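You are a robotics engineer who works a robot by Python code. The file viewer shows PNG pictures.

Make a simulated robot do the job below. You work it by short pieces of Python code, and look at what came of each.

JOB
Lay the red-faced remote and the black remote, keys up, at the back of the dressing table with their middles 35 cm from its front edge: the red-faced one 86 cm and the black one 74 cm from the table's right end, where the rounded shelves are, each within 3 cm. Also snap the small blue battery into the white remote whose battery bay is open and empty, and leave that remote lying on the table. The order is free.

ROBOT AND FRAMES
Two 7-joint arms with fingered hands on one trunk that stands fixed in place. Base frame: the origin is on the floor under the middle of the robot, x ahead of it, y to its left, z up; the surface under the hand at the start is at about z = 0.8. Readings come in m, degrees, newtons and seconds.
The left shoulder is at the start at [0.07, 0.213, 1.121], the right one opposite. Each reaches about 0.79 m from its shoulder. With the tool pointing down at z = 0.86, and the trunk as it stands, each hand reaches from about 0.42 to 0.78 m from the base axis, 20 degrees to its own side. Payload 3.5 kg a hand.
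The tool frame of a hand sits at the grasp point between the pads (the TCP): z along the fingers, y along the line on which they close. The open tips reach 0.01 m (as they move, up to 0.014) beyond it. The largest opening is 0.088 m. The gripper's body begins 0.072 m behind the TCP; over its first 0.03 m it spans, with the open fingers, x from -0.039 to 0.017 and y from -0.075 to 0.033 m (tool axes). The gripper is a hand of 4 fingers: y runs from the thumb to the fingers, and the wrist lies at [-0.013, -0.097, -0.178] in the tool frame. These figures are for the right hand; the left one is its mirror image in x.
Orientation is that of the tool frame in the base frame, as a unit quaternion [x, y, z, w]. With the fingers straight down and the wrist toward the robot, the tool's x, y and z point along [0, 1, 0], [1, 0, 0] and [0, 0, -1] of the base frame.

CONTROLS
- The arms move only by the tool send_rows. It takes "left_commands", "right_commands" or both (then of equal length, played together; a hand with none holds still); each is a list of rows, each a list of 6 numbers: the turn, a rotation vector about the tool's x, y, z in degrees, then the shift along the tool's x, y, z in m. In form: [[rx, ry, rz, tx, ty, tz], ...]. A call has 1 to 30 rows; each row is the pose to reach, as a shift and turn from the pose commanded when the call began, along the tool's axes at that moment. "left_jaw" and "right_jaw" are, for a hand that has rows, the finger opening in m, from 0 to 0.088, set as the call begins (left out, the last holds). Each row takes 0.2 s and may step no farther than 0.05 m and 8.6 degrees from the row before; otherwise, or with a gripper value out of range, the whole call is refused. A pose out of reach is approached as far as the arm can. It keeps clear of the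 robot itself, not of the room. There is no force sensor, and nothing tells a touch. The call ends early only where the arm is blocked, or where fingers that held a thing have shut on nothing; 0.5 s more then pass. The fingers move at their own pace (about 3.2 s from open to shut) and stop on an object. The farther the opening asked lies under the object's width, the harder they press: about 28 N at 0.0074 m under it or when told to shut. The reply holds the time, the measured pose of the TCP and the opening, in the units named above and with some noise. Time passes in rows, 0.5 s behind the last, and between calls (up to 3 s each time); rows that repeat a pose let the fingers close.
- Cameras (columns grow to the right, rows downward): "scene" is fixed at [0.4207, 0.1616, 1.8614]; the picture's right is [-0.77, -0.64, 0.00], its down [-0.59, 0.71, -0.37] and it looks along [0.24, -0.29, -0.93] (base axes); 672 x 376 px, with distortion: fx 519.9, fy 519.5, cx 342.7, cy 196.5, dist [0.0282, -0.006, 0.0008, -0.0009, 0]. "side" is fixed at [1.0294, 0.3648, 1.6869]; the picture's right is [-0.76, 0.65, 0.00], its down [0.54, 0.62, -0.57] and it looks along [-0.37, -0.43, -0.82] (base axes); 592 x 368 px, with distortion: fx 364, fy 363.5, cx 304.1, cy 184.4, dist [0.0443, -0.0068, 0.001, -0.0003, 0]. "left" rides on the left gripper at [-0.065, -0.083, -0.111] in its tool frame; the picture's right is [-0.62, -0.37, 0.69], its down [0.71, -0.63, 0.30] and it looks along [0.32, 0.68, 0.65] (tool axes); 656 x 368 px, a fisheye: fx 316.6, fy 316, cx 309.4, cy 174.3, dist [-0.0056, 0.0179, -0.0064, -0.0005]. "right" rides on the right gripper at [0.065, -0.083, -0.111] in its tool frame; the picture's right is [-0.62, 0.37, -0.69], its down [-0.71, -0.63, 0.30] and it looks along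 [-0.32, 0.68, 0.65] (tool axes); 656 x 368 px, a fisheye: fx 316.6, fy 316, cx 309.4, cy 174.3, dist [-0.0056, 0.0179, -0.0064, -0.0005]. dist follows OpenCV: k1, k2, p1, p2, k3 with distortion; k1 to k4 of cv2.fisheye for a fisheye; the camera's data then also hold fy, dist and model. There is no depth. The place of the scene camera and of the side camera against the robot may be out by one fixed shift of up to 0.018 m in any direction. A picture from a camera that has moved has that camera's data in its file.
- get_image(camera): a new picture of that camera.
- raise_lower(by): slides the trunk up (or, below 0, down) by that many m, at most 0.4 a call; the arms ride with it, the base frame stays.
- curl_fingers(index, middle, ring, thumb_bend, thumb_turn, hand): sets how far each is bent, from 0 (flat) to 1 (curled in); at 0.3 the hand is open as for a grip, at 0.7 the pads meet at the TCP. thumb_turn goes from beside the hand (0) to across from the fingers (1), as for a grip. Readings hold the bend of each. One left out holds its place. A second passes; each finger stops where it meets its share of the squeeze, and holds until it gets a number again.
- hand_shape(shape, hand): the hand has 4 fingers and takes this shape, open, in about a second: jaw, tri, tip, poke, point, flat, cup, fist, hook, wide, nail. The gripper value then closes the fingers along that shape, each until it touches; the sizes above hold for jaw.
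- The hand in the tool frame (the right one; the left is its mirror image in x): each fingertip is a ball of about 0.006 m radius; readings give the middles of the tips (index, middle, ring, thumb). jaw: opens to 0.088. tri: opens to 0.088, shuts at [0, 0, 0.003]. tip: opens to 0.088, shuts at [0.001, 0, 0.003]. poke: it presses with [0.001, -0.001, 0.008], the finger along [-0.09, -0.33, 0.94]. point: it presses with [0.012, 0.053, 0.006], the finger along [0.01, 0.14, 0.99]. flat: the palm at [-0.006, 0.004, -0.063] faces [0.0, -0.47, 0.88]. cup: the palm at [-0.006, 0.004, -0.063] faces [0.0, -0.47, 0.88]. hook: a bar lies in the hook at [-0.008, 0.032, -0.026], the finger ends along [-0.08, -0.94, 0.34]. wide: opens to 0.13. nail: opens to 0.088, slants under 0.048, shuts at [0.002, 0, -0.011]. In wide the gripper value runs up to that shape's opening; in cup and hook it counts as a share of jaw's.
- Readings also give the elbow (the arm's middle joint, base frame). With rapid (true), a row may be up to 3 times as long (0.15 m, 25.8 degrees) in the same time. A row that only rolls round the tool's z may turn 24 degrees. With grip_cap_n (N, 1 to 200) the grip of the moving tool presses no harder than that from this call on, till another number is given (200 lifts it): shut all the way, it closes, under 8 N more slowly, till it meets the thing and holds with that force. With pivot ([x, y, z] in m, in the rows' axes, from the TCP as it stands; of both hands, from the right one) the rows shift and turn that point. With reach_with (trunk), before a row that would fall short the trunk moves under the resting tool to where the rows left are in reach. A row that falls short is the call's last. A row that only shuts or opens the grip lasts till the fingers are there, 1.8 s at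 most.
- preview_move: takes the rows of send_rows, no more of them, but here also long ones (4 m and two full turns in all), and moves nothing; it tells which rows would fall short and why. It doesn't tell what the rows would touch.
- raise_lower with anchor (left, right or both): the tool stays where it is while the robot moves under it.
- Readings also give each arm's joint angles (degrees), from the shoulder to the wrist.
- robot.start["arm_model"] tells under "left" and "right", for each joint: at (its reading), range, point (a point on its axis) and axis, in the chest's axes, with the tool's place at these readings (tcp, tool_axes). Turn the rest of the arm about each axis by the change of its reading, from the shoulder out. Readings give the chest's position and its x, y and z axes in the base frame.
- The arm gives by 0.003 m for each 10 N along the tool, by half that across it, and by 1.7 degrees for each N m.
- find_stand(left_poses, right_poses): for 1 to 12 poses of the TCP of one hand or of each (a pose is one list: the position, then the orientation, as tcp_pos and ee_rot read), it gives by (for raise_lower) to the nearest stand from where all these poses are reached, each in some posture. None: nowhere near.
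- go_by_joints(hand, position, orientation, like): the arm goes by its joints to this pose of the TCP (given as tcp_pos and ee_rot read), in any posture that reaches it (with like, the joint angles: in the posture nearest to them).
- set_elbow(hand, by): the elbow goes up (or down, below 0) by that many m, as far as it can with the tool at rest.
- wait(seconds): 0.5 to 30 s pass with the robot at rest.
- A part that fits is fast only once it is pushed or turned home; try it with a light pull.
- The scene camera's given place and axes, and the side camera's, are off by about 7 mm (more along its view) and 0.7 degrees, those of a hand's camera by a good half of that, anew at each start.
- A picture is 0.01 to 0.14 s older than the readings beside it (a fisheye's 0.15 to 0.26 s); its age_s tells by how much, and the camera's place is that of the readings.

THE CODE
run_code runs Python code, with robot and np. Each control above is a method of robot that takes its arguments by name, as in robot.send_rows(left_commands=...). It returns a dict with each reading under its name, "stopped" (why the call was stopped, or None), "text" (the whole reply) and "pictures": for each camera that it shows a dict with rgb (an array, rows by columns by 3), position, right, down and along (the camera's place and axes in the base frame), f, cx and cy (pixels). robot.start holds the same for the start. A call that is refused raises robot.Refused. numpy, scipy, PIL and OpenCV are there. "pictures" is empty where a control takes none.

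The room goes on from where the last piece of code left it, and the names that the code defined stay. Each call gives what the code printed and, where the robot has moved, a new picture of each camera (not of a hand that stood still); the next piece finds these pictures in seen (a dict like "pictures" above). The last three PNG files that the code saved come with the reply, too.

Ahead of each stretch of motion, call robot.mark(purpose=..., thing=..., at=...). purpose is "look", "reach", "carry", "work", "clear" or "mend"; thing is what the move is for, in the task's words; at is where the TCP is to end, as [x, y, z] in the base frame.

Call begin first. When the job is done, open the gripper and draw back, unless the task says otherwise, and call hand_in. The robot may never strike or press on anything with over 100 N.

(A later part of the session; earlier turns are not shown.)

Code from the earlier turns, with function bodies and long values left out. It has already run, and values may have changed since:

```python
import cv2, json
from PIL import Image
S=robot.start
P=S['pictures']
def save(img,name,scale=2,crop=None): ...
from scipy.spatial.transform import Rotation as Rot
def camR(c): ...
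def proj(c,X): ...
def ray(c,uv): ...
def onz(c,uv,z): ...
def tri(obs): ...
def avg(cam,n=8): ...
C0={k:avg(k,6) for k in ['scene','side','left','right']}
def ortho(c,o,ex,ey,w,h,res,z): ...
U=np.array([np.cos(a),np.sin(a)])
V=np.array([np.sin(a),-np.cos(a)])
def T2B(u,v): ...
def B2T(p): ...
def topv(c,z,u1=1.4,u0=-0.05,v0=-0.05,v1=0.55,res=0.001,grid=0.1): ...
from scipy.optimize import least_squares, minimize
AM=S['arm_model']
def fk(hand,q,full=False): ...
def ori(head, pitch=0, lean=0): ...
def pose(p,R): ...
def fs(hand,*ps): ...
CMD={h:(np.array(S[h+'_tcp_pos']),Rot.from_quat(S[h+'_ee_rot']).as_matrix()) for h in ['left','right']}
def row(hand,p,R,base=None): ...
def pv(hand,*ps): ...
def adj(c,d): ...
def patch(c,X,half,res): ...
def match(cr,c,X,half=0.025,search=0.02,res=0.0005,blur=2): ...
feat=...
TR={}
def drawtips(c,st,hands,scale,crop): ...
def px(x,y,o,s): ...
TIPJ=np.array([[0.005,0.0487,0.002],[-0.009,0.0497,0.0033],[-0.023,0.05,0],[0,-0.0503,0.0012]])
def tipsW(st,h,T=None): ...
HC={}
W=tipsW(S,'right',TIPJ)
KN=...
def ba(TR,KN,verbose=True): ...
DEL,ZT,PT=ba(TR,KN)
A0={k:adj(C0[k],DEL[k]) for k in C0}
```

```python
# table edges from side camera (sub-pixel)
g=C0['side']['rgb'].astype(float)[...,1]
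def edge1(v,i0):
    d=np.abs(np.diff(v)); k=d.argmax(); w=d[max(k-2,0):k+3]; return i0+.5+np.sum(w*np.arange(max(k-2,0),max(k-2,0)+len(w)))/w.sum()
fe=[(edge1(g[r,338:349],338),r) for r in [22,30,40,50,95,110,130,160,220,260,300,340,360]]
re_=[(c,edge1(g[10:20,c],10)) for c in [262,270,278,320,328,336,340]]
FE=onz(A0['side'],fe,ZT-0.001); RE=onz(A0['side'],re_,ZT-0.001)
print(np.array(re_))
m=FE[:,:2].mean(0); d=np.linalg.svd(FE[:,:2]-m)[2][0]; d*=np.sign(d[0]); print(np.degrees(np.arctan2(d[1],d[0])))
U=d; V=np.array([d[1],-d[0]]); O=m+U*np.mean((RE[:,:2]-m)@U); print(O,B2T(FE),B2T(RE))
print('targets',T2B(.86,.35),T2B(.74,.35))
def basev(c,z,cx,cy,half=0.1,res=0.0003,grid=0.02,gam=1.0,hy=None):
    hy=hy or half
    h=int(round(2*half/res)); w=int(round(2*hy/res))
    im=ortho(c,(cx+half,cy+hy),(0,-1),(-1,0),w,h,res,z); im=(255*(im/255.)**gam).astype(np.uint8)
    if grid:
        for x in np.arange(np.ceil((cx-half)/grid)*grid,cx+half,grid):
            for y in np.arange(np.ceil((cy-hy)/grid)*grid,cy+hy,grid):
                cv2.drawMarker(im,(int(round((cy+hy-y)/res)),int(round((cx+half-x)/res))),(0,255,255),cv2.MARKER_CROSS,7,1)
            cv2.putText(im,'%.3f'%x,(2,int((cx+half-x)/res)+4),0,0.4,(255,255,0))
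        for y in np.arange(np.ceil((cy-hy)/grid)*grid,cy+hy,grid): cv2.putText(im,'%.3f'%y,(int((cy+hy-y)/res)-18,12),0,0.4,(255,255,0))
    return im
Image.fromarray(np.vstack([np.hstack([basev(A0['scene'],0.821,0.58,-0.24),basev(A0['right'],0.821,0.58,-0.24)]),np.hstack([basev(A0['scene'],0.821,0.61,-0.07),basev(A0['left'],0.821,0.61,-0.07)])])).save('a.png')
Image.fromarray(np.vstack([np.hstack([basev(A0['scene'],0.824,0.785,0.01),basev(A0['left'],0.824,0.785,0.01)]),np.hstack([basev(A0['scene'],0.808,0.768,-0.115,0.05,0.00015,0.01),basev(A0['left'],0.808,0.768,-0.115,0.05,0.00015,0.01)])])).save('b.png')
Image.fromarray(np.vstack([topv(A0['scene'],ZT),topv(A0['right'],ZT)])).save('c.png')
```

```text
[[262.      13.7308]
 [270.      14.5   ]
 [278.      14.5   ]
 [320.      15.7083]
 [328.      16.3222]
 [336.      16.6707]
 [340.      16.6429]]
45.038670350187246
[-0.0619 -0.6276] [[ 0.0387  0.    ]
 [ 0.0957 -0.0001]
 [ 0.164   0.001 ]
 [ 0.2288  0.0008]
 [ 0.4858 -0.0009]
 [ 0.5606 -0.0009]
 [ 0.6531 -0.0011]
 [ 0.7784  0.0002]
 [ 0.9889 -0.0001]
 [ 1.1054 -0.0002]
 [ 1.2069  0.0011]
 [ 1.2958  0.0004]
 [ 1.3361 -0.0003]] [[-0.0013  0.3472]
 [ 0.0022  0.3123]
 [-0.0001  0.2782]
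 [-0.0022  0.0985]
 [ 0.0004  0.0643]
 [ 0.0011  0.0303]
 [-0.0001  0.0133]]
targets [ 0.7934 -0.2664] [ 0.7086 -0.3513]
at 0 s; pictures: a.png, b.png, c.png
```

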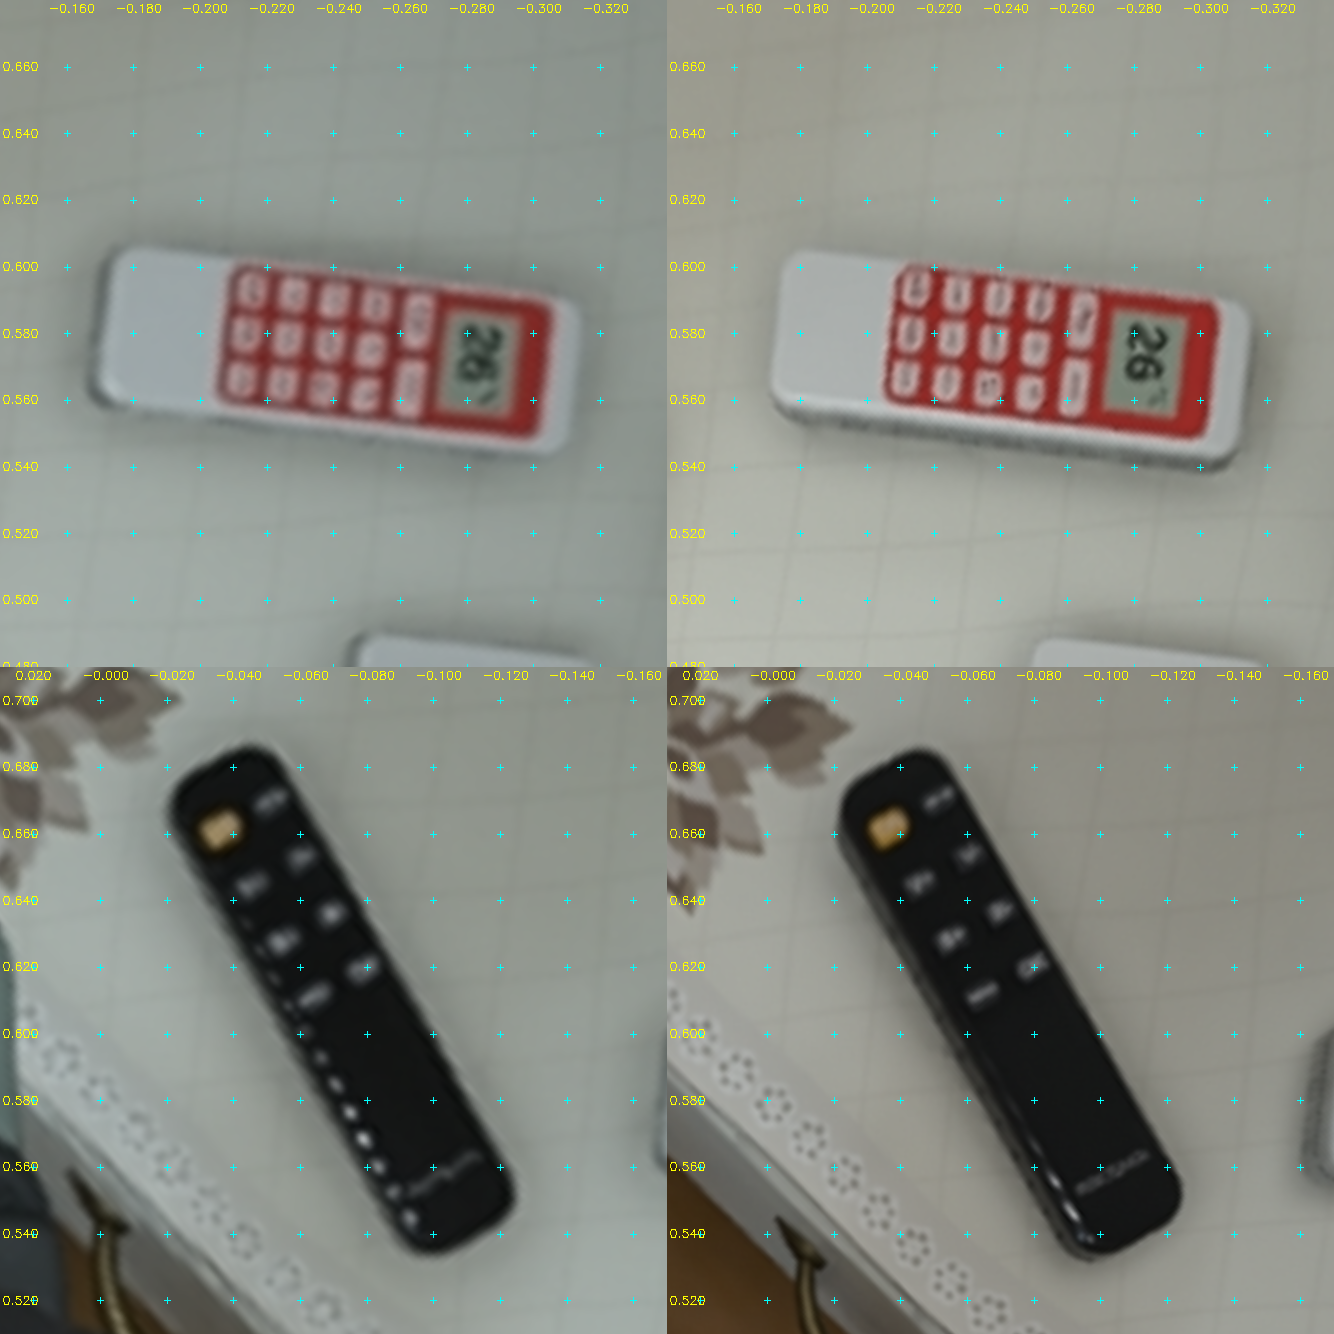

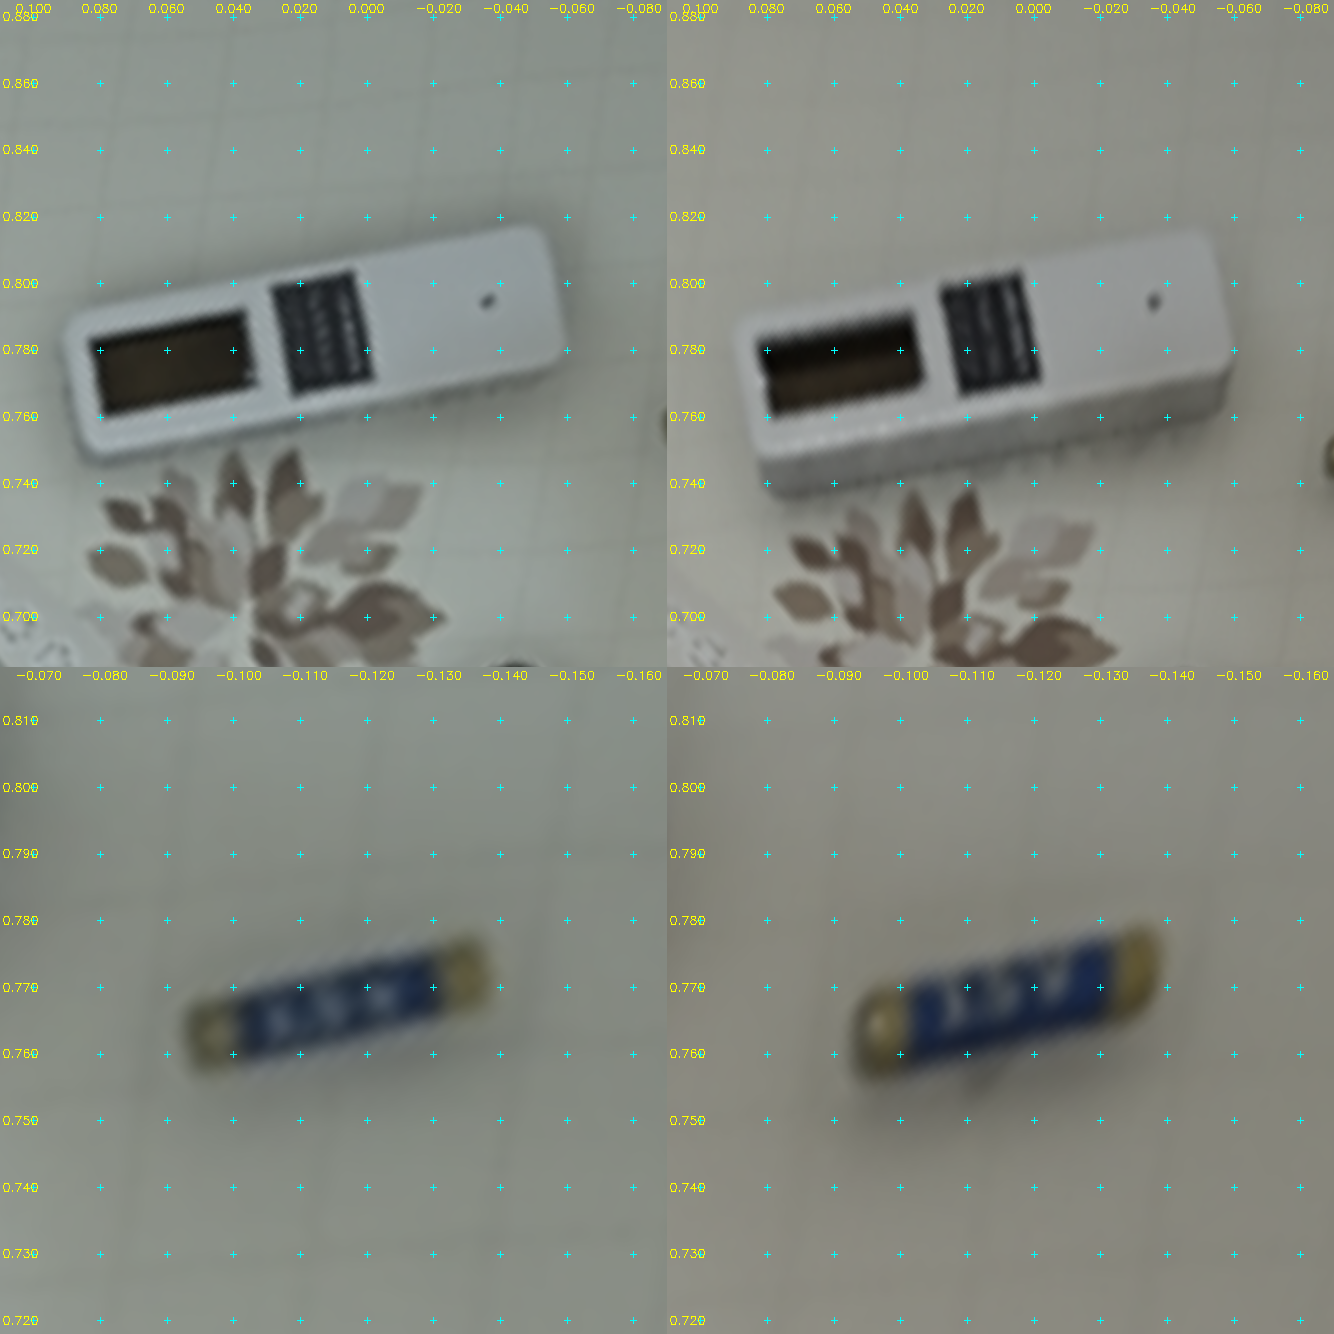

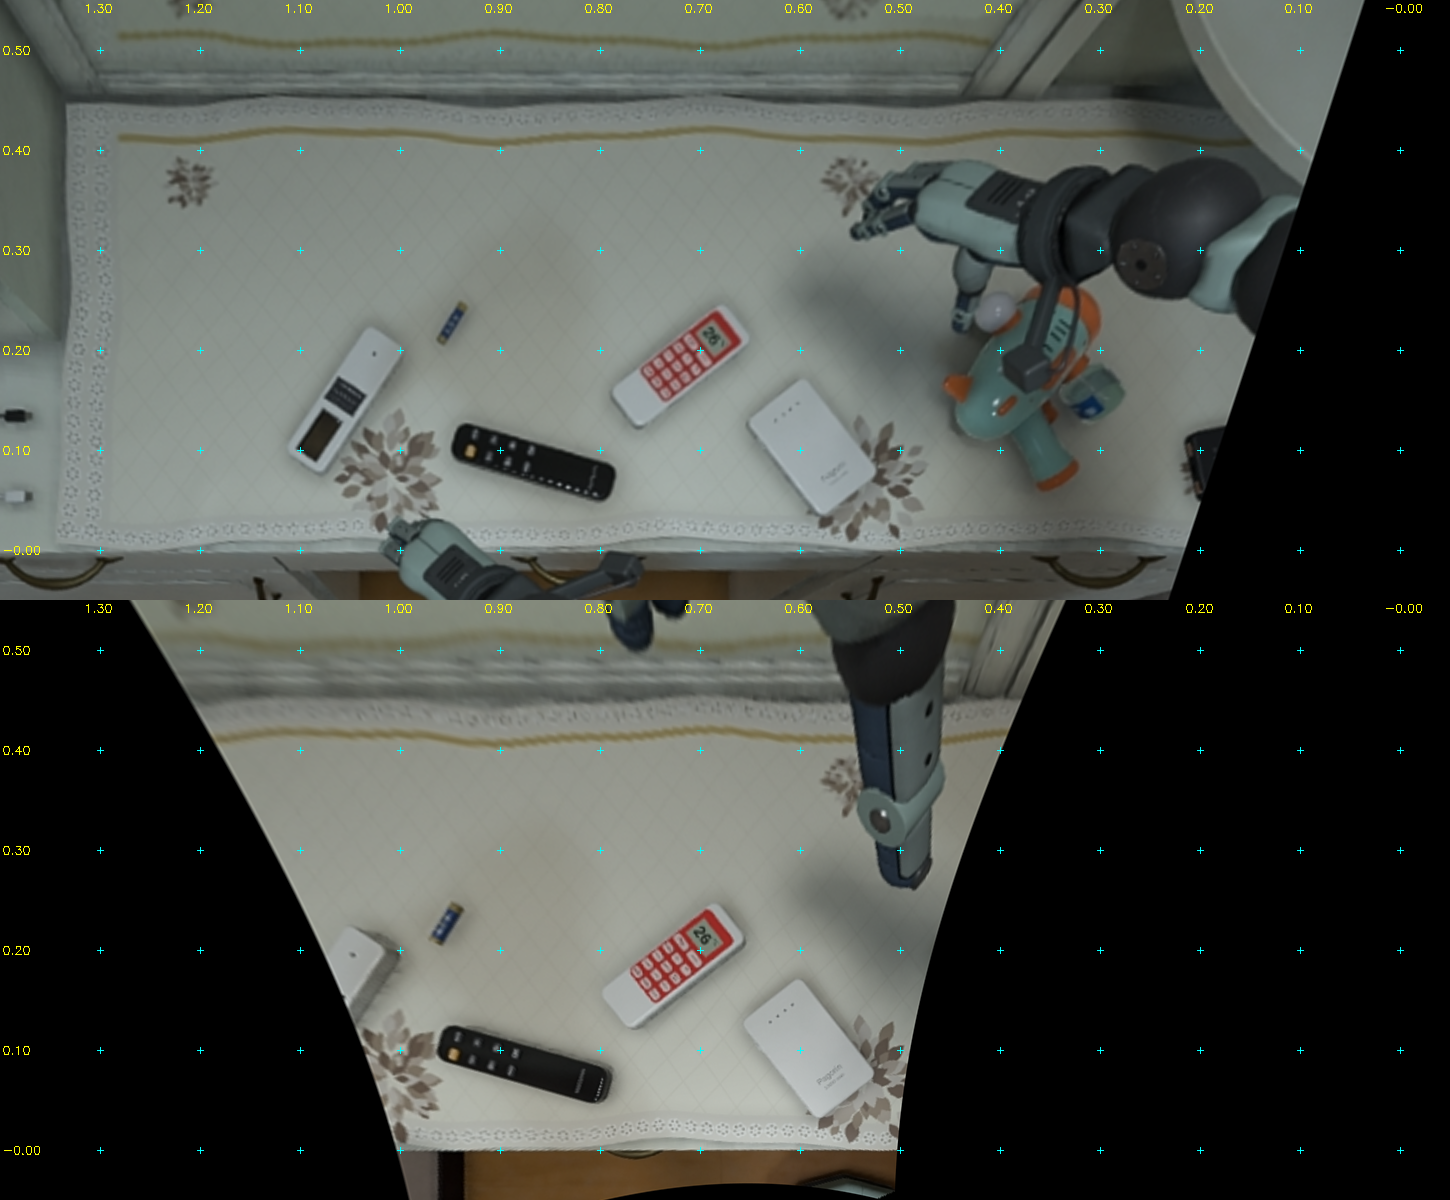

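```python
import time
t0=time.time()
def avgf(cam,n=8):
    ims=[];ps=[];Rs=[]
    for i in range(n):
        c=robot.get_image(camera=cam)['pictures'][cam]; ims.append(c['rgb'].astype(np.float32)); ps.append(c['position']); Rs.append(camR(c))
    c=dict(c); c['rgb']=np.mean(ims,0).astype(np.float32); c['position']=np.mean(ps,0); c['right'],c['down'],c['along']=np.mean(Rs,0).T; c['psd']=np.std(ps,0); return c
F0={k:avgf(k,16) for k in ['scene','side','left','right']}
print(time.time()-t0, F0['left']['psd'])
def zoom(c,crop,s,gam=0.5):
    a=c['rgb'][max(crop[1],0):crop[3],max(crop[0],0):crop[2]].astype(np.float32)
    a=255*(np.clip(a,0,255)/255.)**gam
    return np.clip(cv2.resize(a,None,fx=s,fy=s,interpolation=cv2.INTER_LANCZOS4),0,255).astype(np.uint8)
Image.fromarray(np.hstack([zoom(F0['left'],(341,100,381,146),12),zoom(F0['scene'],(227,226,267,272),12),zoom(F0['side'],(280,221,320,267),12)])).save('a.png')
Image.fromarray(np.hstack([zoom(F0['left'],(434,18,470,56),14,.8),zoom(F0['scene'],(288,173,324,211),14,.8),zoom(F0['right'],(170,33,206,71),14,.8)])).save('b.png')
```

```text
25.92425298690796 [0. 0. 0.]
at 0 s; pictures: a.png, b.png
```

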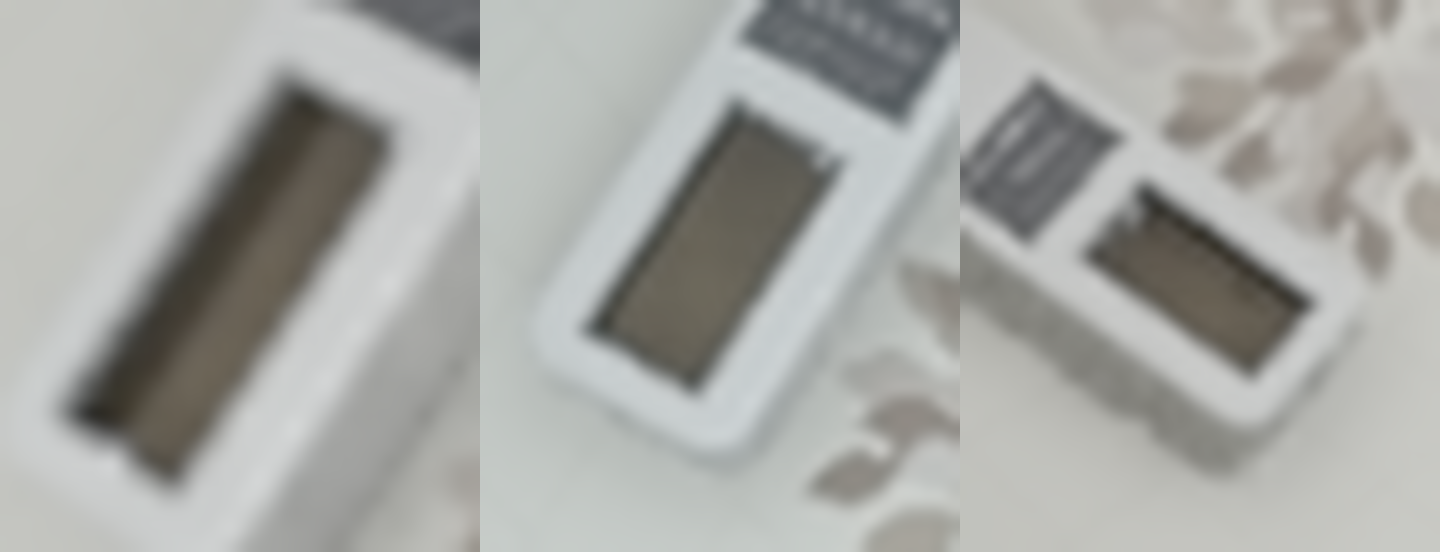

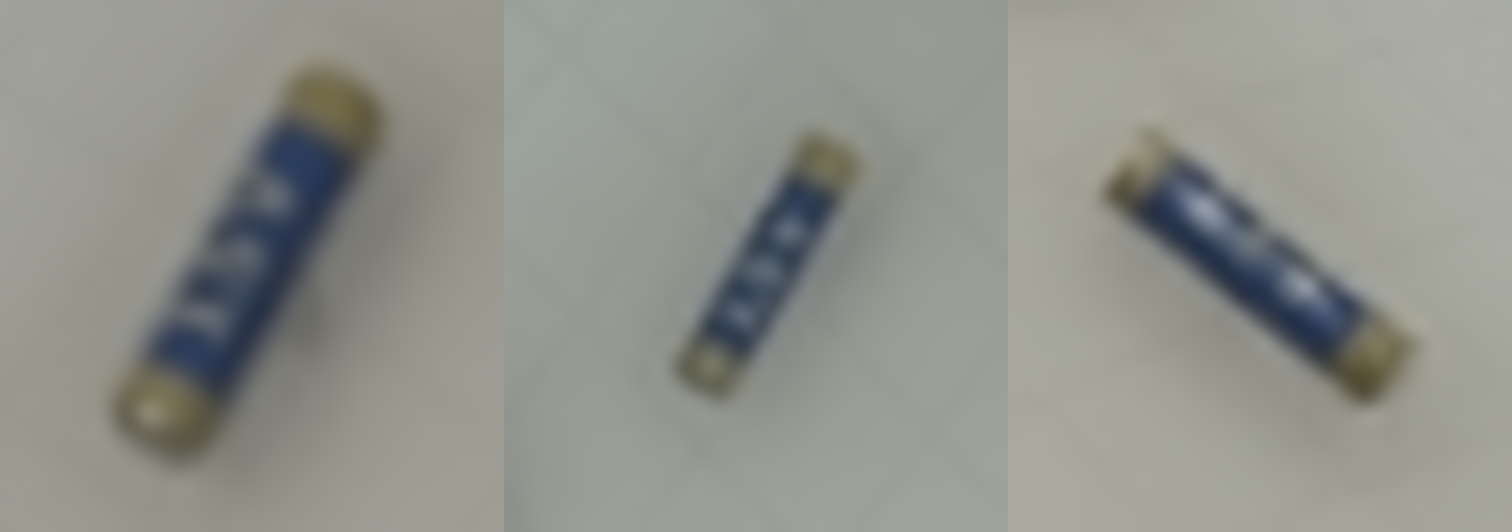

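```python
from scipy.interpolate import PchipInterpolator, BSpline
ST=dict(S)
def meas(h,st=None):
    st=st or ST; return np.array(st[h+'_tcp_pos']),Rot.from_quat(st[h+'_ee_rot']).as_matrix()
def upd(r,hands=('right',)):
    global ST
    ST={**ST,**{k:v for k,v in r.items() if k!='pictures'}}
    print('t',r.get('time'),'stopped',r.get('stopped'),'chest',ST['chest position'])
    for h in hands:
        p,R=meas(h); pc,Rc=CMD[h]
        print(h,p,'err mm',np.round((p-pc)*1000,1),'deg',np.round(np.degrees(Rot.from_matrix(R@Rc.T).as_rotvec()),2),'open',ST[h+'_opening'],'bend',ST[h+'_bend'],'\n  tips',ST[h+'_fingertips'],'\n  q',ST[h+'_joint angles'],'elbow',ST[h+'_elbow'])
def path(hand,wps,n=None,vmax=0.035,wmax=7.0,start=None):
    # smooth curve (B-spline through control poses), eased in and out
    p0,R0=start or CMD[hand]
    K=np.array([np.r_[p0,0,0,0]]+[np.r_[p,Rot.from_matrix(R@R0.T).as_rotvec()] for p,R in wps])
    k=min(2,len(K)-1); t=np.r_[[0]*k,np.linspace(0,1,len(K)-k+1),[1]*k]
    D=BSpline(t,K,k)(np.linspace(0,1,800)); d=np.diff(D,axis=0)
    s=np.r_[0,np.cumsum(np.maximum(np.linalg.norm(d[:,:3],axis=1)/vmax,np.degrees(np.linalg.norm(d[:,3:],axis=1))/wmax)+1e-9)]
    n=n or max(3,int(np.ceil(s[-1]*1.34)))
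    tt=np.linspace(0,1,1001); v=np.clip(np.minimum(tt,1-tt)/0.25,0,1); e=np.r_[0,np.cumsum(v[1:]+v[:-1])]; e/=e[-1]
    ss=np.interp(np.arange(1,n+1)/n,tt,e)*s[-1]
    Q=np.stack([np.interp(ss,s,D[:,i]) for i in range(6)],1)
    return [(q[:3],Rot.from_rotvec(q[3:]).as_matrix()@R0) for q in Q]
def send(right=None,left=None,**kw):
    a={}; hs=[]
    for h,ps in (('right',right),('left',left)):
        if ps: a[h+'_commands']=[row(h,p,R) for p,R in ps]; hs.append(h)
    r=robot.send_rows(**a,**kw)
    for h,ps in (('right',right),('left',left)):
        if ps: CMD[h]=(np.array(ps[-1][0],float),ps[-1][1])
    upd(r,hs); return r
def prev(hand,ps): print(len(ps),'rows:',pv(hand,*ps)['text'].split('\n')[0])
def ik(hand,p,R,q0,chest):
    rg=np.array(AM[hand]['range']); q0=np.clip(q0,rg[:,0]+.01,rg[:,1]-.01); Rc=np.array(S['chest axes']).T
    def f(q):
        pt,Rt=fk(hand,q); return np.r_[(chest+Rc@pt-p)*1000,Rot.from_matrix(Rc@Rt@R.T).as_rotvec()*300,(q-q0)*0.02]
    s=least_squares(f,q0,bounds=(rg[:,0],rg[:,1])); return s.x,np.linalg.norm(s.fun[:6]),chest+fk(hand,s.x,True)[2]
WR=np.array([-0.0125,-0.0972,-0.1778])
def grasp(c,head,pitch,lean,e,hc=0.009,zt=0.007):
    R=ori(head,0,0); xh=R[:,0]
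    R=Rot.from_rotvec(-np.radians(pitch)*xh).as_matrix()@ori(head,0,lean)
    return np.r_[c[:2],ZT+hc]+e*xh-R@np.array([0,0,zt]),R
RED=np.array([0.575,-0.2425]); BLK=np.array([0.6095,-0.0728]); TRED=T2B(.86,.35); TBLK=T2B(.74,.35)
ch=np.array(S['chest position'])-[0,0,0.13]; SH=ch+[0.0669,-0.2124,0]
q=np.array(S['right_joint angles']); last=(CMD['right'][0]-[0,0,.13],CMD['right'][1])
for n,g in [('red',grasp(RED,-6.5,2,32,.022)),('tred',grasp(TRED,45,2,32,.022)),('blk',grasp(BLK,-61.4,1,14,.008)),('tblk',grasp(TBLK,45,1,14,.008)),('bat',grasp([0.7675,-0.1157],14,10,0,0,.006,-.011))]:
    for p,R in path('right',[g],start=last,n=8): q,er,pts=ik('right',p,R,q,ch)
    last=g; print(n,g[0],'wrist',g[0]+g[1]@WR,round(np.linalg.norm(g[0]+g[1]@WR-SH),4),np.round(q),round(er,1),'elbow',pts[3],'cam',g[0]+g[1]@HC['right']['position'])
def handcam(h,p,R):
    c=dict(HC[h]); c['position']=p+R@HC[h]['position']; c['right'],c['down'],c['along']=(R@camR(HC[h])).T; return adj(c,DEL[h])
for hd in [-10,-20,-30,-40]:
    c=handcam('left',np.array([0.70,0.21,0.89]),ori(hd)); print(hd,c['position'],proj(c,[[0.776,0.058,0.824],[0.7675,-0.1157,0.808]]).ravel())
```

```text
red [ 0.5777 -0.2169  0.8175] wrist [ 0.4852 -0.1222  0.9714] 0.4255 [137. -23.   2.  98.  27.  -9.   6.] 0.0 elbow [ 0.2759 -0.0978  1.1708] cam [ 0.506  -0.0943  0.875 ]
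tred [ 0.7751 -0.2484  0.8175] wrist [ 0.6434 -0.2618  0.9714] 0.5755 [106.   5.  -9.  35. -20. -20. -44.] 0.0 elbow [ 0.3608 -0.2426  1.0437] cam [ 0.6345 -0.2282  0.875 ]
blk [ 0.618  -0.0681  0.8184] wrist [0.5971 0.0347 0.9922] 0.5827 [111. -23.  30.  40.  84. -33.  14.] 57.5 elbow [ 0.3274 -0.0856  1.0642] cam [0.656  0.0491 0.9095]
tblk [ 0.7017 -0.3446  0.8184] wrist [ 0.609  -0.3936  0.9922] 0.5679 [112.  28.  19.  44.  -5. -41. -71.] 0.0 elbow [ 0.3272 -0.3428  1.0649] cam [ 0.5785 -0.3411  0.9095]
bat [ 0.7694 -0.1152  0.7977] wrist [ 0.6495 -0.158   0.956 ] 0.5831 [ 99.  -0.  32.  27.  17. -24. -36.] 0.0 elbow [ 0.3654 -0.1978  1.015 ] cam [ 0.6556 -0.0772  0.8931]
-10 [0.6074 0.1606 1.0008] [435.4178  30.8757 524.6316 -78.5605]
-20 [0.6002 0.1774 1.0008] [403.9088  39.2574 474.1631 -71.637 ]
-30 [0.5961 0.1952 1.0008] [375.1184  51.8259 428.3623 -57.7992]
-40 [0.5951 0.2135 1.0008] [349.0908  67.8207 387.1913 -38.7086]
at 0 s; pictures: none, as the robot has not moved
```

```python
def sim(seq,q,last,ch=ch):
    for n,g in seq:
        for p,R in path('right',[g],start=last,n=8): q,er,pts=ik('right',p,R,q,ch)
        last=g; print(n,g[0],'wrist',g[0]+g[1]@WR,round(np.linalg.norm(g[0]+g[1]@WR-ch-[0.0669,-0.2124,0]),4),np.round(q),round(er,1),'elbow',pts[3],'cam',g[0]+g[1]@HC['right']['position'])
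    return q
qr=np.array([106,5,-9,35,-20,-20,-44.])
for l in [10,14,20]:
    q=sim([('blk',grasp(BLK,118.6,1,l,.008)),('tblk',grasp(TBLK,45,1,l,.008))],qr,grasp(TRED,45,2,32,.022))
gb=grasp([0.7675,-0.1157],14,11,0,0,.006,-.011)
qb=sim([('bat',gb)],q,grasp(TBLK,45,1,l,.008))
for pt,l in [(30,0),(35,0),(30,-15),(35,-15)]:
    sim([('bay',grasp([0.771,0.057],11.5,pt,l,0,.03,-.011))],qb,gb)
for pt,l in [(10,0),(15,0),(12,-15)]:
    sim([('bay moved',grasp([0.728,0.040],11.5,pt,l,0,.03,-.011))],qb,gb)
print(fs('right',grasp(BLK,118.6,1,14,.008)),fs('right',grasp(BLK,118.6,1,20,.008)))
```

```text
blk [ 0.6015 -0.0773  0.8185] wrist [ 0.6332 -0.1742  0.994 ] 0.5644 [100.   8.  29.  31. -46. -79. -76.] 0.0 elbow [ 0.3642 -0.2402  1.021 ] cam [ 0.5693 -0.1914  0.9156]
tblk [ 0.702  -0.3449  0.8185] wrist [ 0.618  -0.4027  0.994 ] 0.5793 [104.  25.  10.  28. -25. -50. -50.] 0.0 elbow [ 0.3384 -0.3348  1.0302] cam [ 0.5835 -0.3463  0.9156]
blk [ 0.601  -0.0775  0.8184] wrist [ 0.6219 -0.1803  0.9922] 0.5528 [103.   8.  22.  35. -56. -70. -72.] 0.0 elbow [ 0.3622 -0.2469  1.0316] cam [ 0.563  -0.1947  0.9095]
tblk [ 0.7017 -0.3446  0.8184] wrist [ 0.609  -0.3936  0.9922] 0.5679 [110.  23.  -0.  38. -30. -39. -48.] 0.0 elbow [ 0.3351 -0.3307  1.0562] cam [ 0.5785 -0.3411  0.9095]
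blk [ 0.6004 -0.0779  0.8182] wrist [ 0.6053 -0.1893  0.9878] 0.5357 [107.   7.   7.  41. -67. -54. -69.] 0.0 elbow [ 0.359  -0.2463  1.0509] cam [ 0.5542 -0.1993  0.8994]
tblk [ 0.7012 -0.3441  0.8182] wrist [ 0.5957 -0.3802  0.9878] 0.5511 [115.  19. -11.  49. -33. -26. -47.] 0.0 elbow [ 0.3338 -0.3139  1.084 ] cam [ 0.5717 -0.334   0.8994]
bat [ 0.7695 -0.1152  0.7978] wrist [ 0.6471 -0.1586  0.9538] 0.5807 [103.  -3.   8.  33.  -3. -22. -10.] 0.0 elbow [ 0.3637 -0.1941  1.0292] cam [ 0.6542 -0.0775  0.8914]
bay [0.7764 0.0581 0.8231] wrist [0.6093 0.0113 0.9284] 0.5877 [ 95. -23.   9.  21.  14.  -5.  -4.] 0.0 elbow [ 0.3415 -0.0946  0.986 ] cam [0.6384 0.0958 0.8781]
bay [0.7772 0.0583 0.8236] wrist [0.6017 0.0098 0.9135] 0.582 [ 98. -22.  11.  30.  14.   6.  -3.] 0.0 elbow [ 0.3425 -0.0971  1.0015] cam [0.635  0.0951 0.8673]
bay [0.7756 0.0608 0.8234] wrist [ 0.6222 -0.0297  0.9207] 0.5863 [ 96. -15.  17.  27.  -2.  -2.  -3.] 0.0 elbow [ 0.3549 -0.1312  0.9948] cam [0.6376 0.0668 0.8896]
bay [0.7764 0.061  0.8239] wrist [ 0.6153 -0.0311  0.9062] 0.5813 [ 97. -14.  17.  33.  -3.   7.  -4.] 0.0 elbow [ 0.356  -0.1356  1.0017] cam [0.6332 0.066  0.8781]
bay moved [0.7299 0.0404 0.8217] wrist [0.6083 0.0029 0.98  ] 0.5804 [106. -22.  10.  32.  12. -25.   0.] 0.0 elbow [ 0.3397 -0.1006  1.0405] cam [0.6179 0.0834 0.9171]
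bay moved [0.7308 0.0406 0.822 ] wrist [0.5962 0.0004 0.9685] 0.5685 [110. -21.  12.  42.  13. -14.   1.] 0.0 elbow [ 0.3367 -0.1035  1.0602] cam [0.611  0.082  0.9081]
bay moved [0.7296 0.0432 0.8222] wrist [ 0.6137 -0.0396  0.9668] 0.5714 [108. -12.  19.  41.   2. -17.   2.] 0.0 elbow [ 0.351  -0.1424  1.0547] cam [0.618  0.0546 0.9266]
{'stopped': None, 'text': 'by: -0.1', 'by': -0.1, 'pictures': {}} {'stopped': None, 'text': 'by: -0.1', 'by': -0.1, 'pictures': {}}
at 0 s; pictures: scene, side
```

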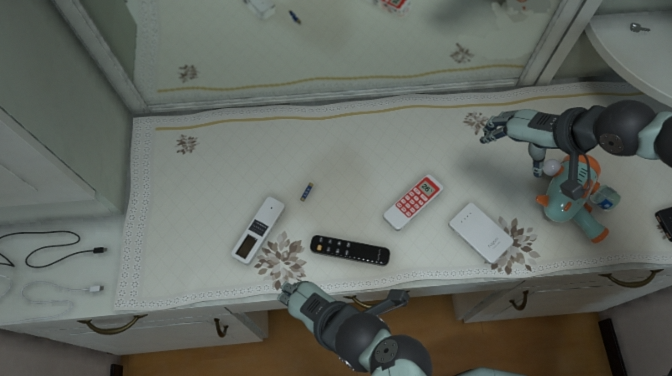

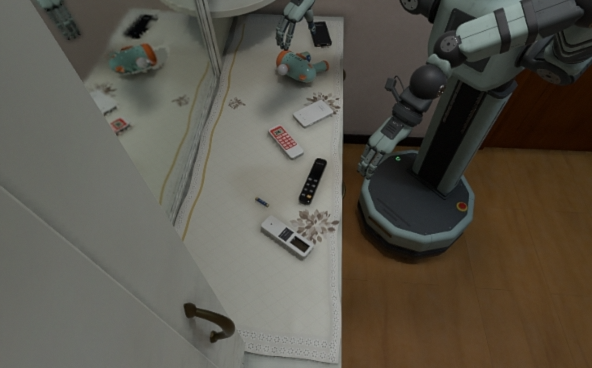

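```python
gR=grasp(RED,-6.5,2,32,.022)
robot.mark(purpose='reach',thing='red-faced remote',at=list(map(float,gR[0])))
r=robot.raise_lower(by=-0.13)
for h in CMD: CMD[h]=(CMD[h][0]-[0,0,.13],CMD[h][1])
upd(r,['right','left'])
r=robot.hand_shape(shape='tri',hand='right'); upd(r); print(r['text'])
pr=path('right',[(gR[0]+[0,0,0.10],gR[1]),(gR[0]+[0,0,0.045],gR[1])]); prev('right',pr)
pl=path('left',[(np.array([0.70,0.22,0.90]),ori(-30))],n=len(pr)); prev('left',pl)
```

```text
t 2.1 stopped None chest [0.003, -0.0001, 0.9915]
right [ 0.4656 -0.3014  0.9643] err mm [ 0.4 -1.6  1.3] deg [0. 0. 0.] open 0.0878 bend [0.3, 0.3, 0.3, 0.3, 0.97] 
  tips [[0.0052, 0.0484, 0.0024], [-0.0086, 0.0495, 0.0033], [-0.0229, 0.0505, -0.0001], [0.0003, -0.0501, 0.0008]] 
  q [169.9, -8.7, -33.3, 118.6, -31.0, -18.9, -7.7] elbow [0.1438, -0.1813, 1.2746]
left [0.5548 0.0781 0.8811] err mm [-1.2 -1.1  1.3] deg [0. 0. 0.] open 0.0875 bend [0.3, 0.3, 0.3, 0.3, 0.97] 
  tips [[-0.005, 0.0489, 0.0018], [0.0091, 0.0497, 0.0034], [0.0226, 0.0496, 0.0002], [-0.0001, -0.0505, 0.0018]] 
  q [143.2, 7.2, 38.7, 101.1, 39.3, -7.5, -0.2] elbow [0.265, 0.232, 1.2168]
t 3.0 stopped None chest [0.0033, -0.0001, 0.9915]
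right [ 0.4657 -0.3002  0.9627] err mm [ 0.5 -0.4 -0.3] deg [0. 0. 0.] open 0.0864 bend [0.31, 0.3, 0.92, 0.3, 0.97] 
  tips [[0.0068, 0.0485, 0.0025], [-0.0069, 0.0498, 0.0032], [-0.0211, -0.0059, -0.0421], [0.0003, -0.0501, 0.0008]] 
  q [169.9, -8.7, -33.3, 118.7, -31.0, -18.8, -7.7] elbow [0.1459, -0.1844, 1.2768]
time: 3.0
left_tcp_pos: [0.5559, 0.079, 0.88]
left_ee_rot: [0.707, 0.707, -0.001, -0.002]
left_opening: 0.0875
left_shape: jaw
left_bend: [0.3, 0.3, 0.3, 0.3, 0.97]
left_fingertips: [[-0.005, 0.0489, 0.0018], [0.0091, 0.0497, 0.0034], [0.0226, 0.0496, 0.0002], [-0.0001, -0.0505, 0.0018]]
left_joint angles: [143.1, 7.2, 38.7, 101.1, 39.2, -7.4, -0.2]
left_elbow: [0.265, 0.232, 1.2168]
right_tcp_pos: [0.4657, -0.3002, 0.9627]
right_ee_rot: [0.707, 0.707, 0.0, -0.001]
right_opening: 0.0864
right_shape: tri
right_bend: [0.31, 0.3, 0.92, 0.3, 0.97]
right_fingertips: [[0.0068, 0.0485, 0.0025], [-0.0069, 0.0498, 0.0032], [-0.0211, -0.0059, -0.0421], [0.0003, -0.0501, 0.0008]]
right_joint angles: [169.9, -8.7, -33.3, 118.7, -31.0, -18.8, -7.7]
right_elbow: [0.1459, -0.1844, 1.2768]
trunk travel left (down, up): [-0.554, 0.286]
chest position: [0.0033, -0.0001, 0.9915]
chest axes: [[1.0, 0.0, -0.0028], [0.0, 1.0, 0.0004], [0.0028, -0.0004, 1.0]]
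8 rows: right hand would fall short: row 4 (row 4: the arm would meet the robot's body; short by 0.028 m and 6.0 degrees; another posture of the arm reaches the last pose; with reach_with the robot looks for a place from which the rows are in reach)
8 rows: every row is in reach
at 3 s; pictures: scene, right, left, side
```

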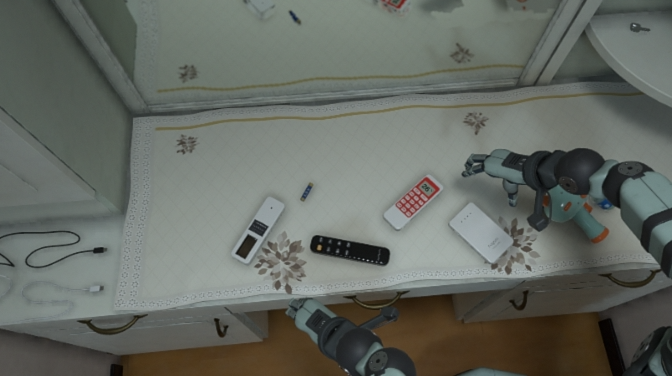

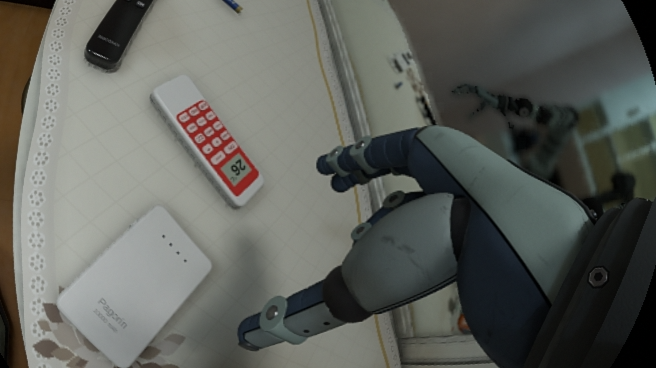

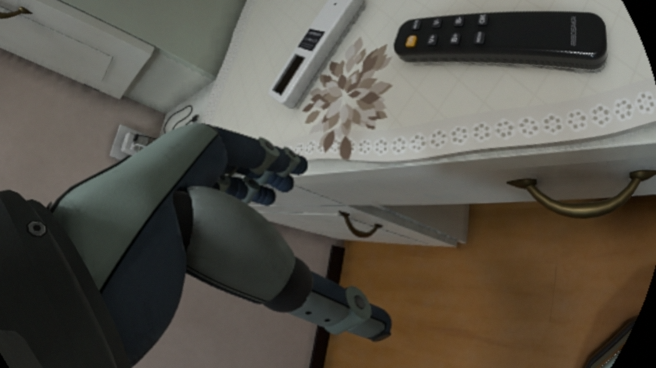

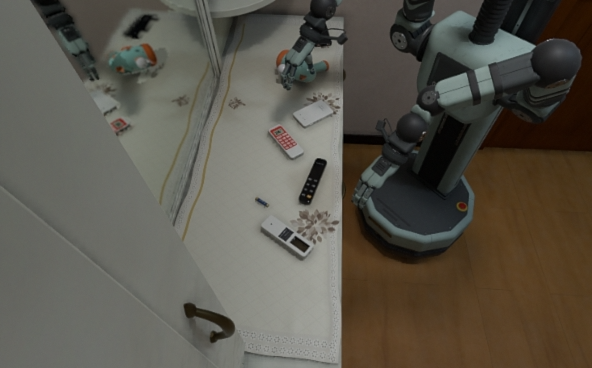

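```python
HALF={n:feat[n][3] for n in feat}
def addview(k,c,names,thr=0.85,search=0.008):
    ca=adj(c,DEL[k]); ref=adj(F0['scene'],DEL['scene'])
    for n in names:
        X=onz(ref,TR[n]['obs'][0][2],PT[n][2])
        uv,mx=match(ref,ca,X,HALF[n],search)
        print(k,n,round(mx,2),None if uv is None else (np.round(uv,1),np.round(uv-proj(ca,PT[n]),1)))
        if mx>thr: TR[n]['obs'].append((k,c,uv))
F1={k:avgf(k,4) for k in ['left','right','scene']}
addview('left',F1['left'],['fl1','fl2','fl3','lab','bk1','bk2'])
addview('right',F1['right'],['rd1','rd2','pb','fr2'])
DEL,ZT,PT=ba(TR,KN)
gR=grasp(RED,-6.5,2,32,.022)
print(robot.preview_move(right_commands=[row('right',*g) for g in pr],left_commands=[row('left',*g) for g in pl])['text'])
for wps in [[(np.array([0.577,-0.27,0.93]),ori(-3,0,5)),(gR[0]+[0,0,0.045],gR[1])],[(np.array([0.577,-0.29,0.89]),ori(-3,0,0)),(gR[0]+[0,0,0.045],gR[1])],[(gR[0]+[0,0,0.045],gR[1])]]:
    for n in [10,16]:
        prev('right',path('right',wps,n=n))
```

```text
left fl1 0.99 (array([357.2,  65.6]), array([-1.5,  0. ]))
left fl2 0.98 (array([361.3, 102.9]), array([-1.4, -0.2]))
left fl3 0.99 (array([315.5, 119.6]), array([-1.6, -0. ]))
left lab 0.98 (array([310.9,  37.2]), array([-1.1,  0.3]))
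left bk1 0.89 (array([426.6,  32.5]), array([-2.4,  1. ]))
left bk2 0.84 (array([469.5,  29.2]), array([-2. ,  0.6]))
right rd1 0.96 (array([238.7, 170. ]), array([-0.2, -1. ]))
right rd2 0.96 (array([196.4, 110.5]), array([-0.2, -1. ]))
right pb 0.93 (array([177.8, 252.7]), array([-0.2, -1.2]))
right fr2 0 None
scene [-4.5095 -0.4992 13.5655] [-0.0778 -0.299  -0.1485]
side [ 1.1198 13.1669  3.7159] [0.3396 0.1794 0.2988]
left [0.8193 0.368  0.0171] [ 0.0392 -0.3949  0.2256]
right [-4.2368 -1.2045  5.1253] [0.2055 0.0005 0.2714]
z 0.8047162552065052 0.001398521829224767 rms 0.45705754202547055
fl1 [0.7171 0.0064 0.8048] [0.0019 0.0007 0.0014] [0.1, 0.1, 0.4, 0.3, 0.2]
fl2 [0.6786 0.0304 0.8047] [0.0017 0.0007 0.0014] [0.1, 0.1, 0.3, 0.3, 0.2]
fl3 [0.7131 0.0727 0.8048] [0.0019 0.0009 0.0014] [0.1, 0.0, 0.3, 0.3]
fs1 [ 1.0527 -0.0321  0.8047] [0.0038 0.0014 0.0015] [0.1, 0.2]
fs2 [ 0.6028 -0.4859  0.8046] [0.0018 0.0016 0.0015] [0.1, 0.1, 0.3]
fr2 [ 0.3927 -0.349   0.8046] [0.0013 0.001  0.0015] [0.1, 0.1, 0.3]
lab [0.7865 0.0121 0.8259] [0.0021 0.0008 0.0014] [0.1, 0.1, 0.4, 0.2]
dot [ 0.7949 -0.0387  0.8254] [0.0021 0.0009 0.0016] [0.1, 0.1, 0.1, 0.5]
bk1 [ 0.6536 -0.0484  0.8235] [0.0016 0.0007 0.0016] [0.1, 0.2, 0.3, 0.9, 1.0]
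bk2 [ 0.6223 -0.0663  0.8239] [0.0015 0.0007 0.0017] [0.0, 0.1, 0.1, 0.6]
rd1 [ 0.5722 -0.2846  0.8226] [0.0014 0.0008 0.0016] [0.1, 0.1, 0.2, 0.1]
rd2 [ 0.5826 -0.2133  0.8233] [0.0014 0.0006 0.0015] [0.1, 0.1, 0.2, 0.2, 0.2]
pb [ 0.4687 -0.2877  0.8201] [0.0011 0.0008 0.002 ] [0.1, 0.1, 0.2, 0.2]
[array([-0.7,  0.3]), array([ 0.3, -0.6]), array([0.8, 0.2]), array([-2.9,  0.2]), array([0.4, 0.4]), array([ 0. , -0.4]), array([-0.3,  0. ]), array([-0.3, -0.1]), array([0.2, 0.2]), array([0.2, 0. ]), array([0.1, 0.6]), array([-0.7,  0.7])]
right hand would fall short: row 4 (row 4: the arm would meet the robot's body; short by 0.028 m and 6.0 degrees; another posture of the arm reaches the last pose; with reach_with the robot looks for a place from which the rows are in reach)
left fingertips at the last pose, as now bent (base frame): [[0.739, 0.191, 0.899], [0.747, 0.203, 0.898], [0.754, 0.215, 0.901], [0.656, 0.245, 0.9]]
right fingertips at the last pose, as now bent (base frame): [[0.626, -0.218, 0.86], [0.625, -0.231, 0.867], [0.569, -0.212, 0.91], [0.527, -0.212, 0.861]]
10 rows: right hand would fall short: row 6 (row 6: the arm would meet the robot's body; short by 0.009 m and 2.0 degrees; another posture of the arm reaches the last pose; with reach_with the robot looks for a place from which the rows are in reach)
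16 rows: right hand would fall short: row 10 (row 10: the arm would meet the robot's body; short by 0.005 m and 1.0 degrees; another posture of the arm reaches the last pose; with reach_with the robot looks for a place from which the rows are in reach)
10 rows: right hand would fall short: row 6 (row 6: the arm would meet the robot's body; short by 0.006 m and 2.0 degrees; another posture of the arm reaches the last pose; with reach_with the robot looks for a place from which the rows are in reach)
16 rows: right hand would fall short: row 11 (row 11: the arm would meet the robot's body; short by 0.011 m and 4.0 degrees; another posture of the arm reaches the last pose; with reach_with the robot looks for a place from which the rows are in reach)
10 rows: right hand would fall short: row 5 (row 5: the arm would meet the robot's body; short by 0.019 m and 4.0 degrees; another posture of the arm reaches the last pose; with reach_with the robot looks for a place from which the rows are in reach)
16 rows: right hand would fall short: row 11 (row 11: the arm would meet the robot's body; short by 0.014 m and 3.0 degrees; another posture of the arm reaches the last pose; with reach_with the robot looks for a place from which the rows are in reach)
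at 3 s; pictures: scene, side
```

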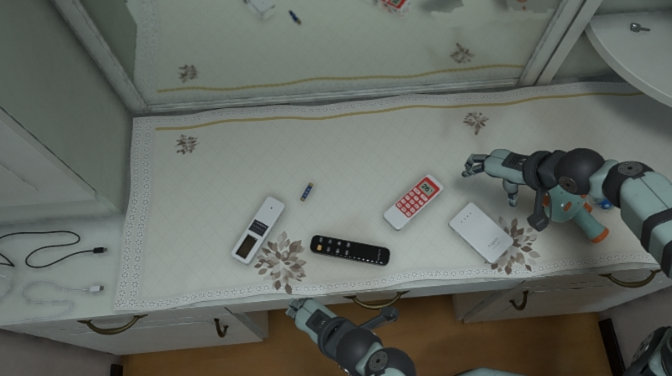

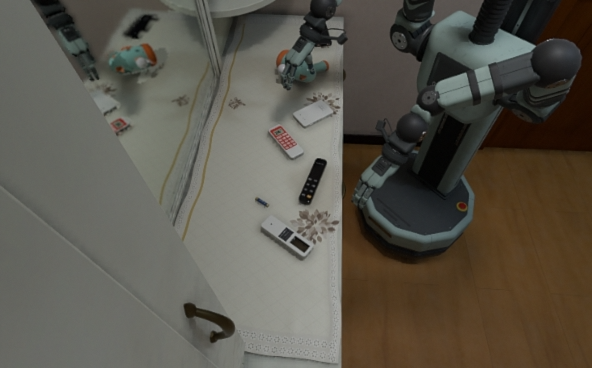

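```python
RED=np.array([0.575,-0.2411]); BLK=np.array([0.6093,-0.0716])
gR=grasp(RED,-6.5,2,32,.022)
robot.mark(purpose='clear',thing='left hand out of the way of the remotes',at=[0.70,0.22,0.90])
pl=path('left',[(np.array([0.70,0.22,0.90]),ori(-30))])
send(left=pl)
ch=np.array(ST['chest position']); q0=np.array(ST['right_joint angles'])
pre=(gR[0]+[0,0,0.06],gR[1])
for like in [[130,0,35,95,0,0,0],[125,10,50,95,-20,0,0],[130,0,-35,95,0,0,0],[125,10,-50,95,20,0,0]]:
    q,er,pts=ik('right',*pre,np.array(like,float),ch); print(np.round(q),er,pts[3])
    print(np.array([ch+fk('right',q0+(q-q0)*t)[0] for t in np.linspace(0,1,7)]).T)
```

```text
t 5.9 stopped None chest [0.0038, 0.0004, 0.9901]
left [0.7016 0.2211 0.9003] err mm [1.6 1.1 0.3] deg [ 0.21 -0.14  0.26] open 0.0875 bend [0.3, 0.3, 0.3, 0.3, 0.97] 
  tips [[-0.005, 0.0489, 0.0018], [0.0091, 0.0497, 0.0034], [0.0226, 0.0496, 0.0002], [-0.0001, -0.0505, 0.0018]] 
  q [121.8, 16.3, 24.1, 48.1, 10.0, -44.7, -47.5] elbow [0.3271, 0.2864, 1.1179]
[145. -16.   9.  97.  34. -14.  -3.] 0.0037438479060707703 [ 0.2557 -0.1247  1.2052]
[[ 0.4628  0.488   0.5125  0.5352  0.5547  0.5694  0.5781]
 [-0.2992 -0.3005 -0.2954 -0.2836 -0.2655 -0.2423 -0.2155]
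 [ 0.9663  0.9489  0.9338  0.92    0.9069  0.894   0.8813]]
[145. -17.   9.  97.  33. -14.  -3.] 0.005404153497739186 [ 0.255  -0.1226  1.2049]
[[ 0.4628  0.4878  0.5122  0.5349  0.5543  0.5692  0.5781]
 [-0.2992 -0.3005 -0.2954 -0.2837 -0.2656 -0.2424 -0.2155]
 [ 0.9663  0.9491  0.9342  0.9205  0.9073  0.8943  0.8813]]
[146. -23.   1.  98.  24. -16.   3.] 0.008313169794625758 [ 0.2467 -0.096   1.1991]
[[ 0.4628  0.4857  0.5085  0.5305  0.5503  0.5666  0.5781]
 [-0.2992 -0.3003 -0.2956 -0.2843 -0.2668 -0.2435 -0.2155]
 [ 0.9663  0.9522  0.9393  0.9265  0.9128  0.8978  0.8813]]
[146. -23.   1.  98.  24. -16.   3.] 0.007107681480209932 [ 0.2467 -0.096   1.1991]
[[ 0.4628  0.4857  0.5085  0.5305  0.5503  0.5666  0.5781]
 [-0.2992 -0.3003 -0.2956 -0.2843 -0.2668 -0.2435 -0.2155]
 [ 0.9663  0.9522  0.9393  0.9265  0.9128  0.8978  0.8813]]
at 6 s; pictures: scene, left, side
```

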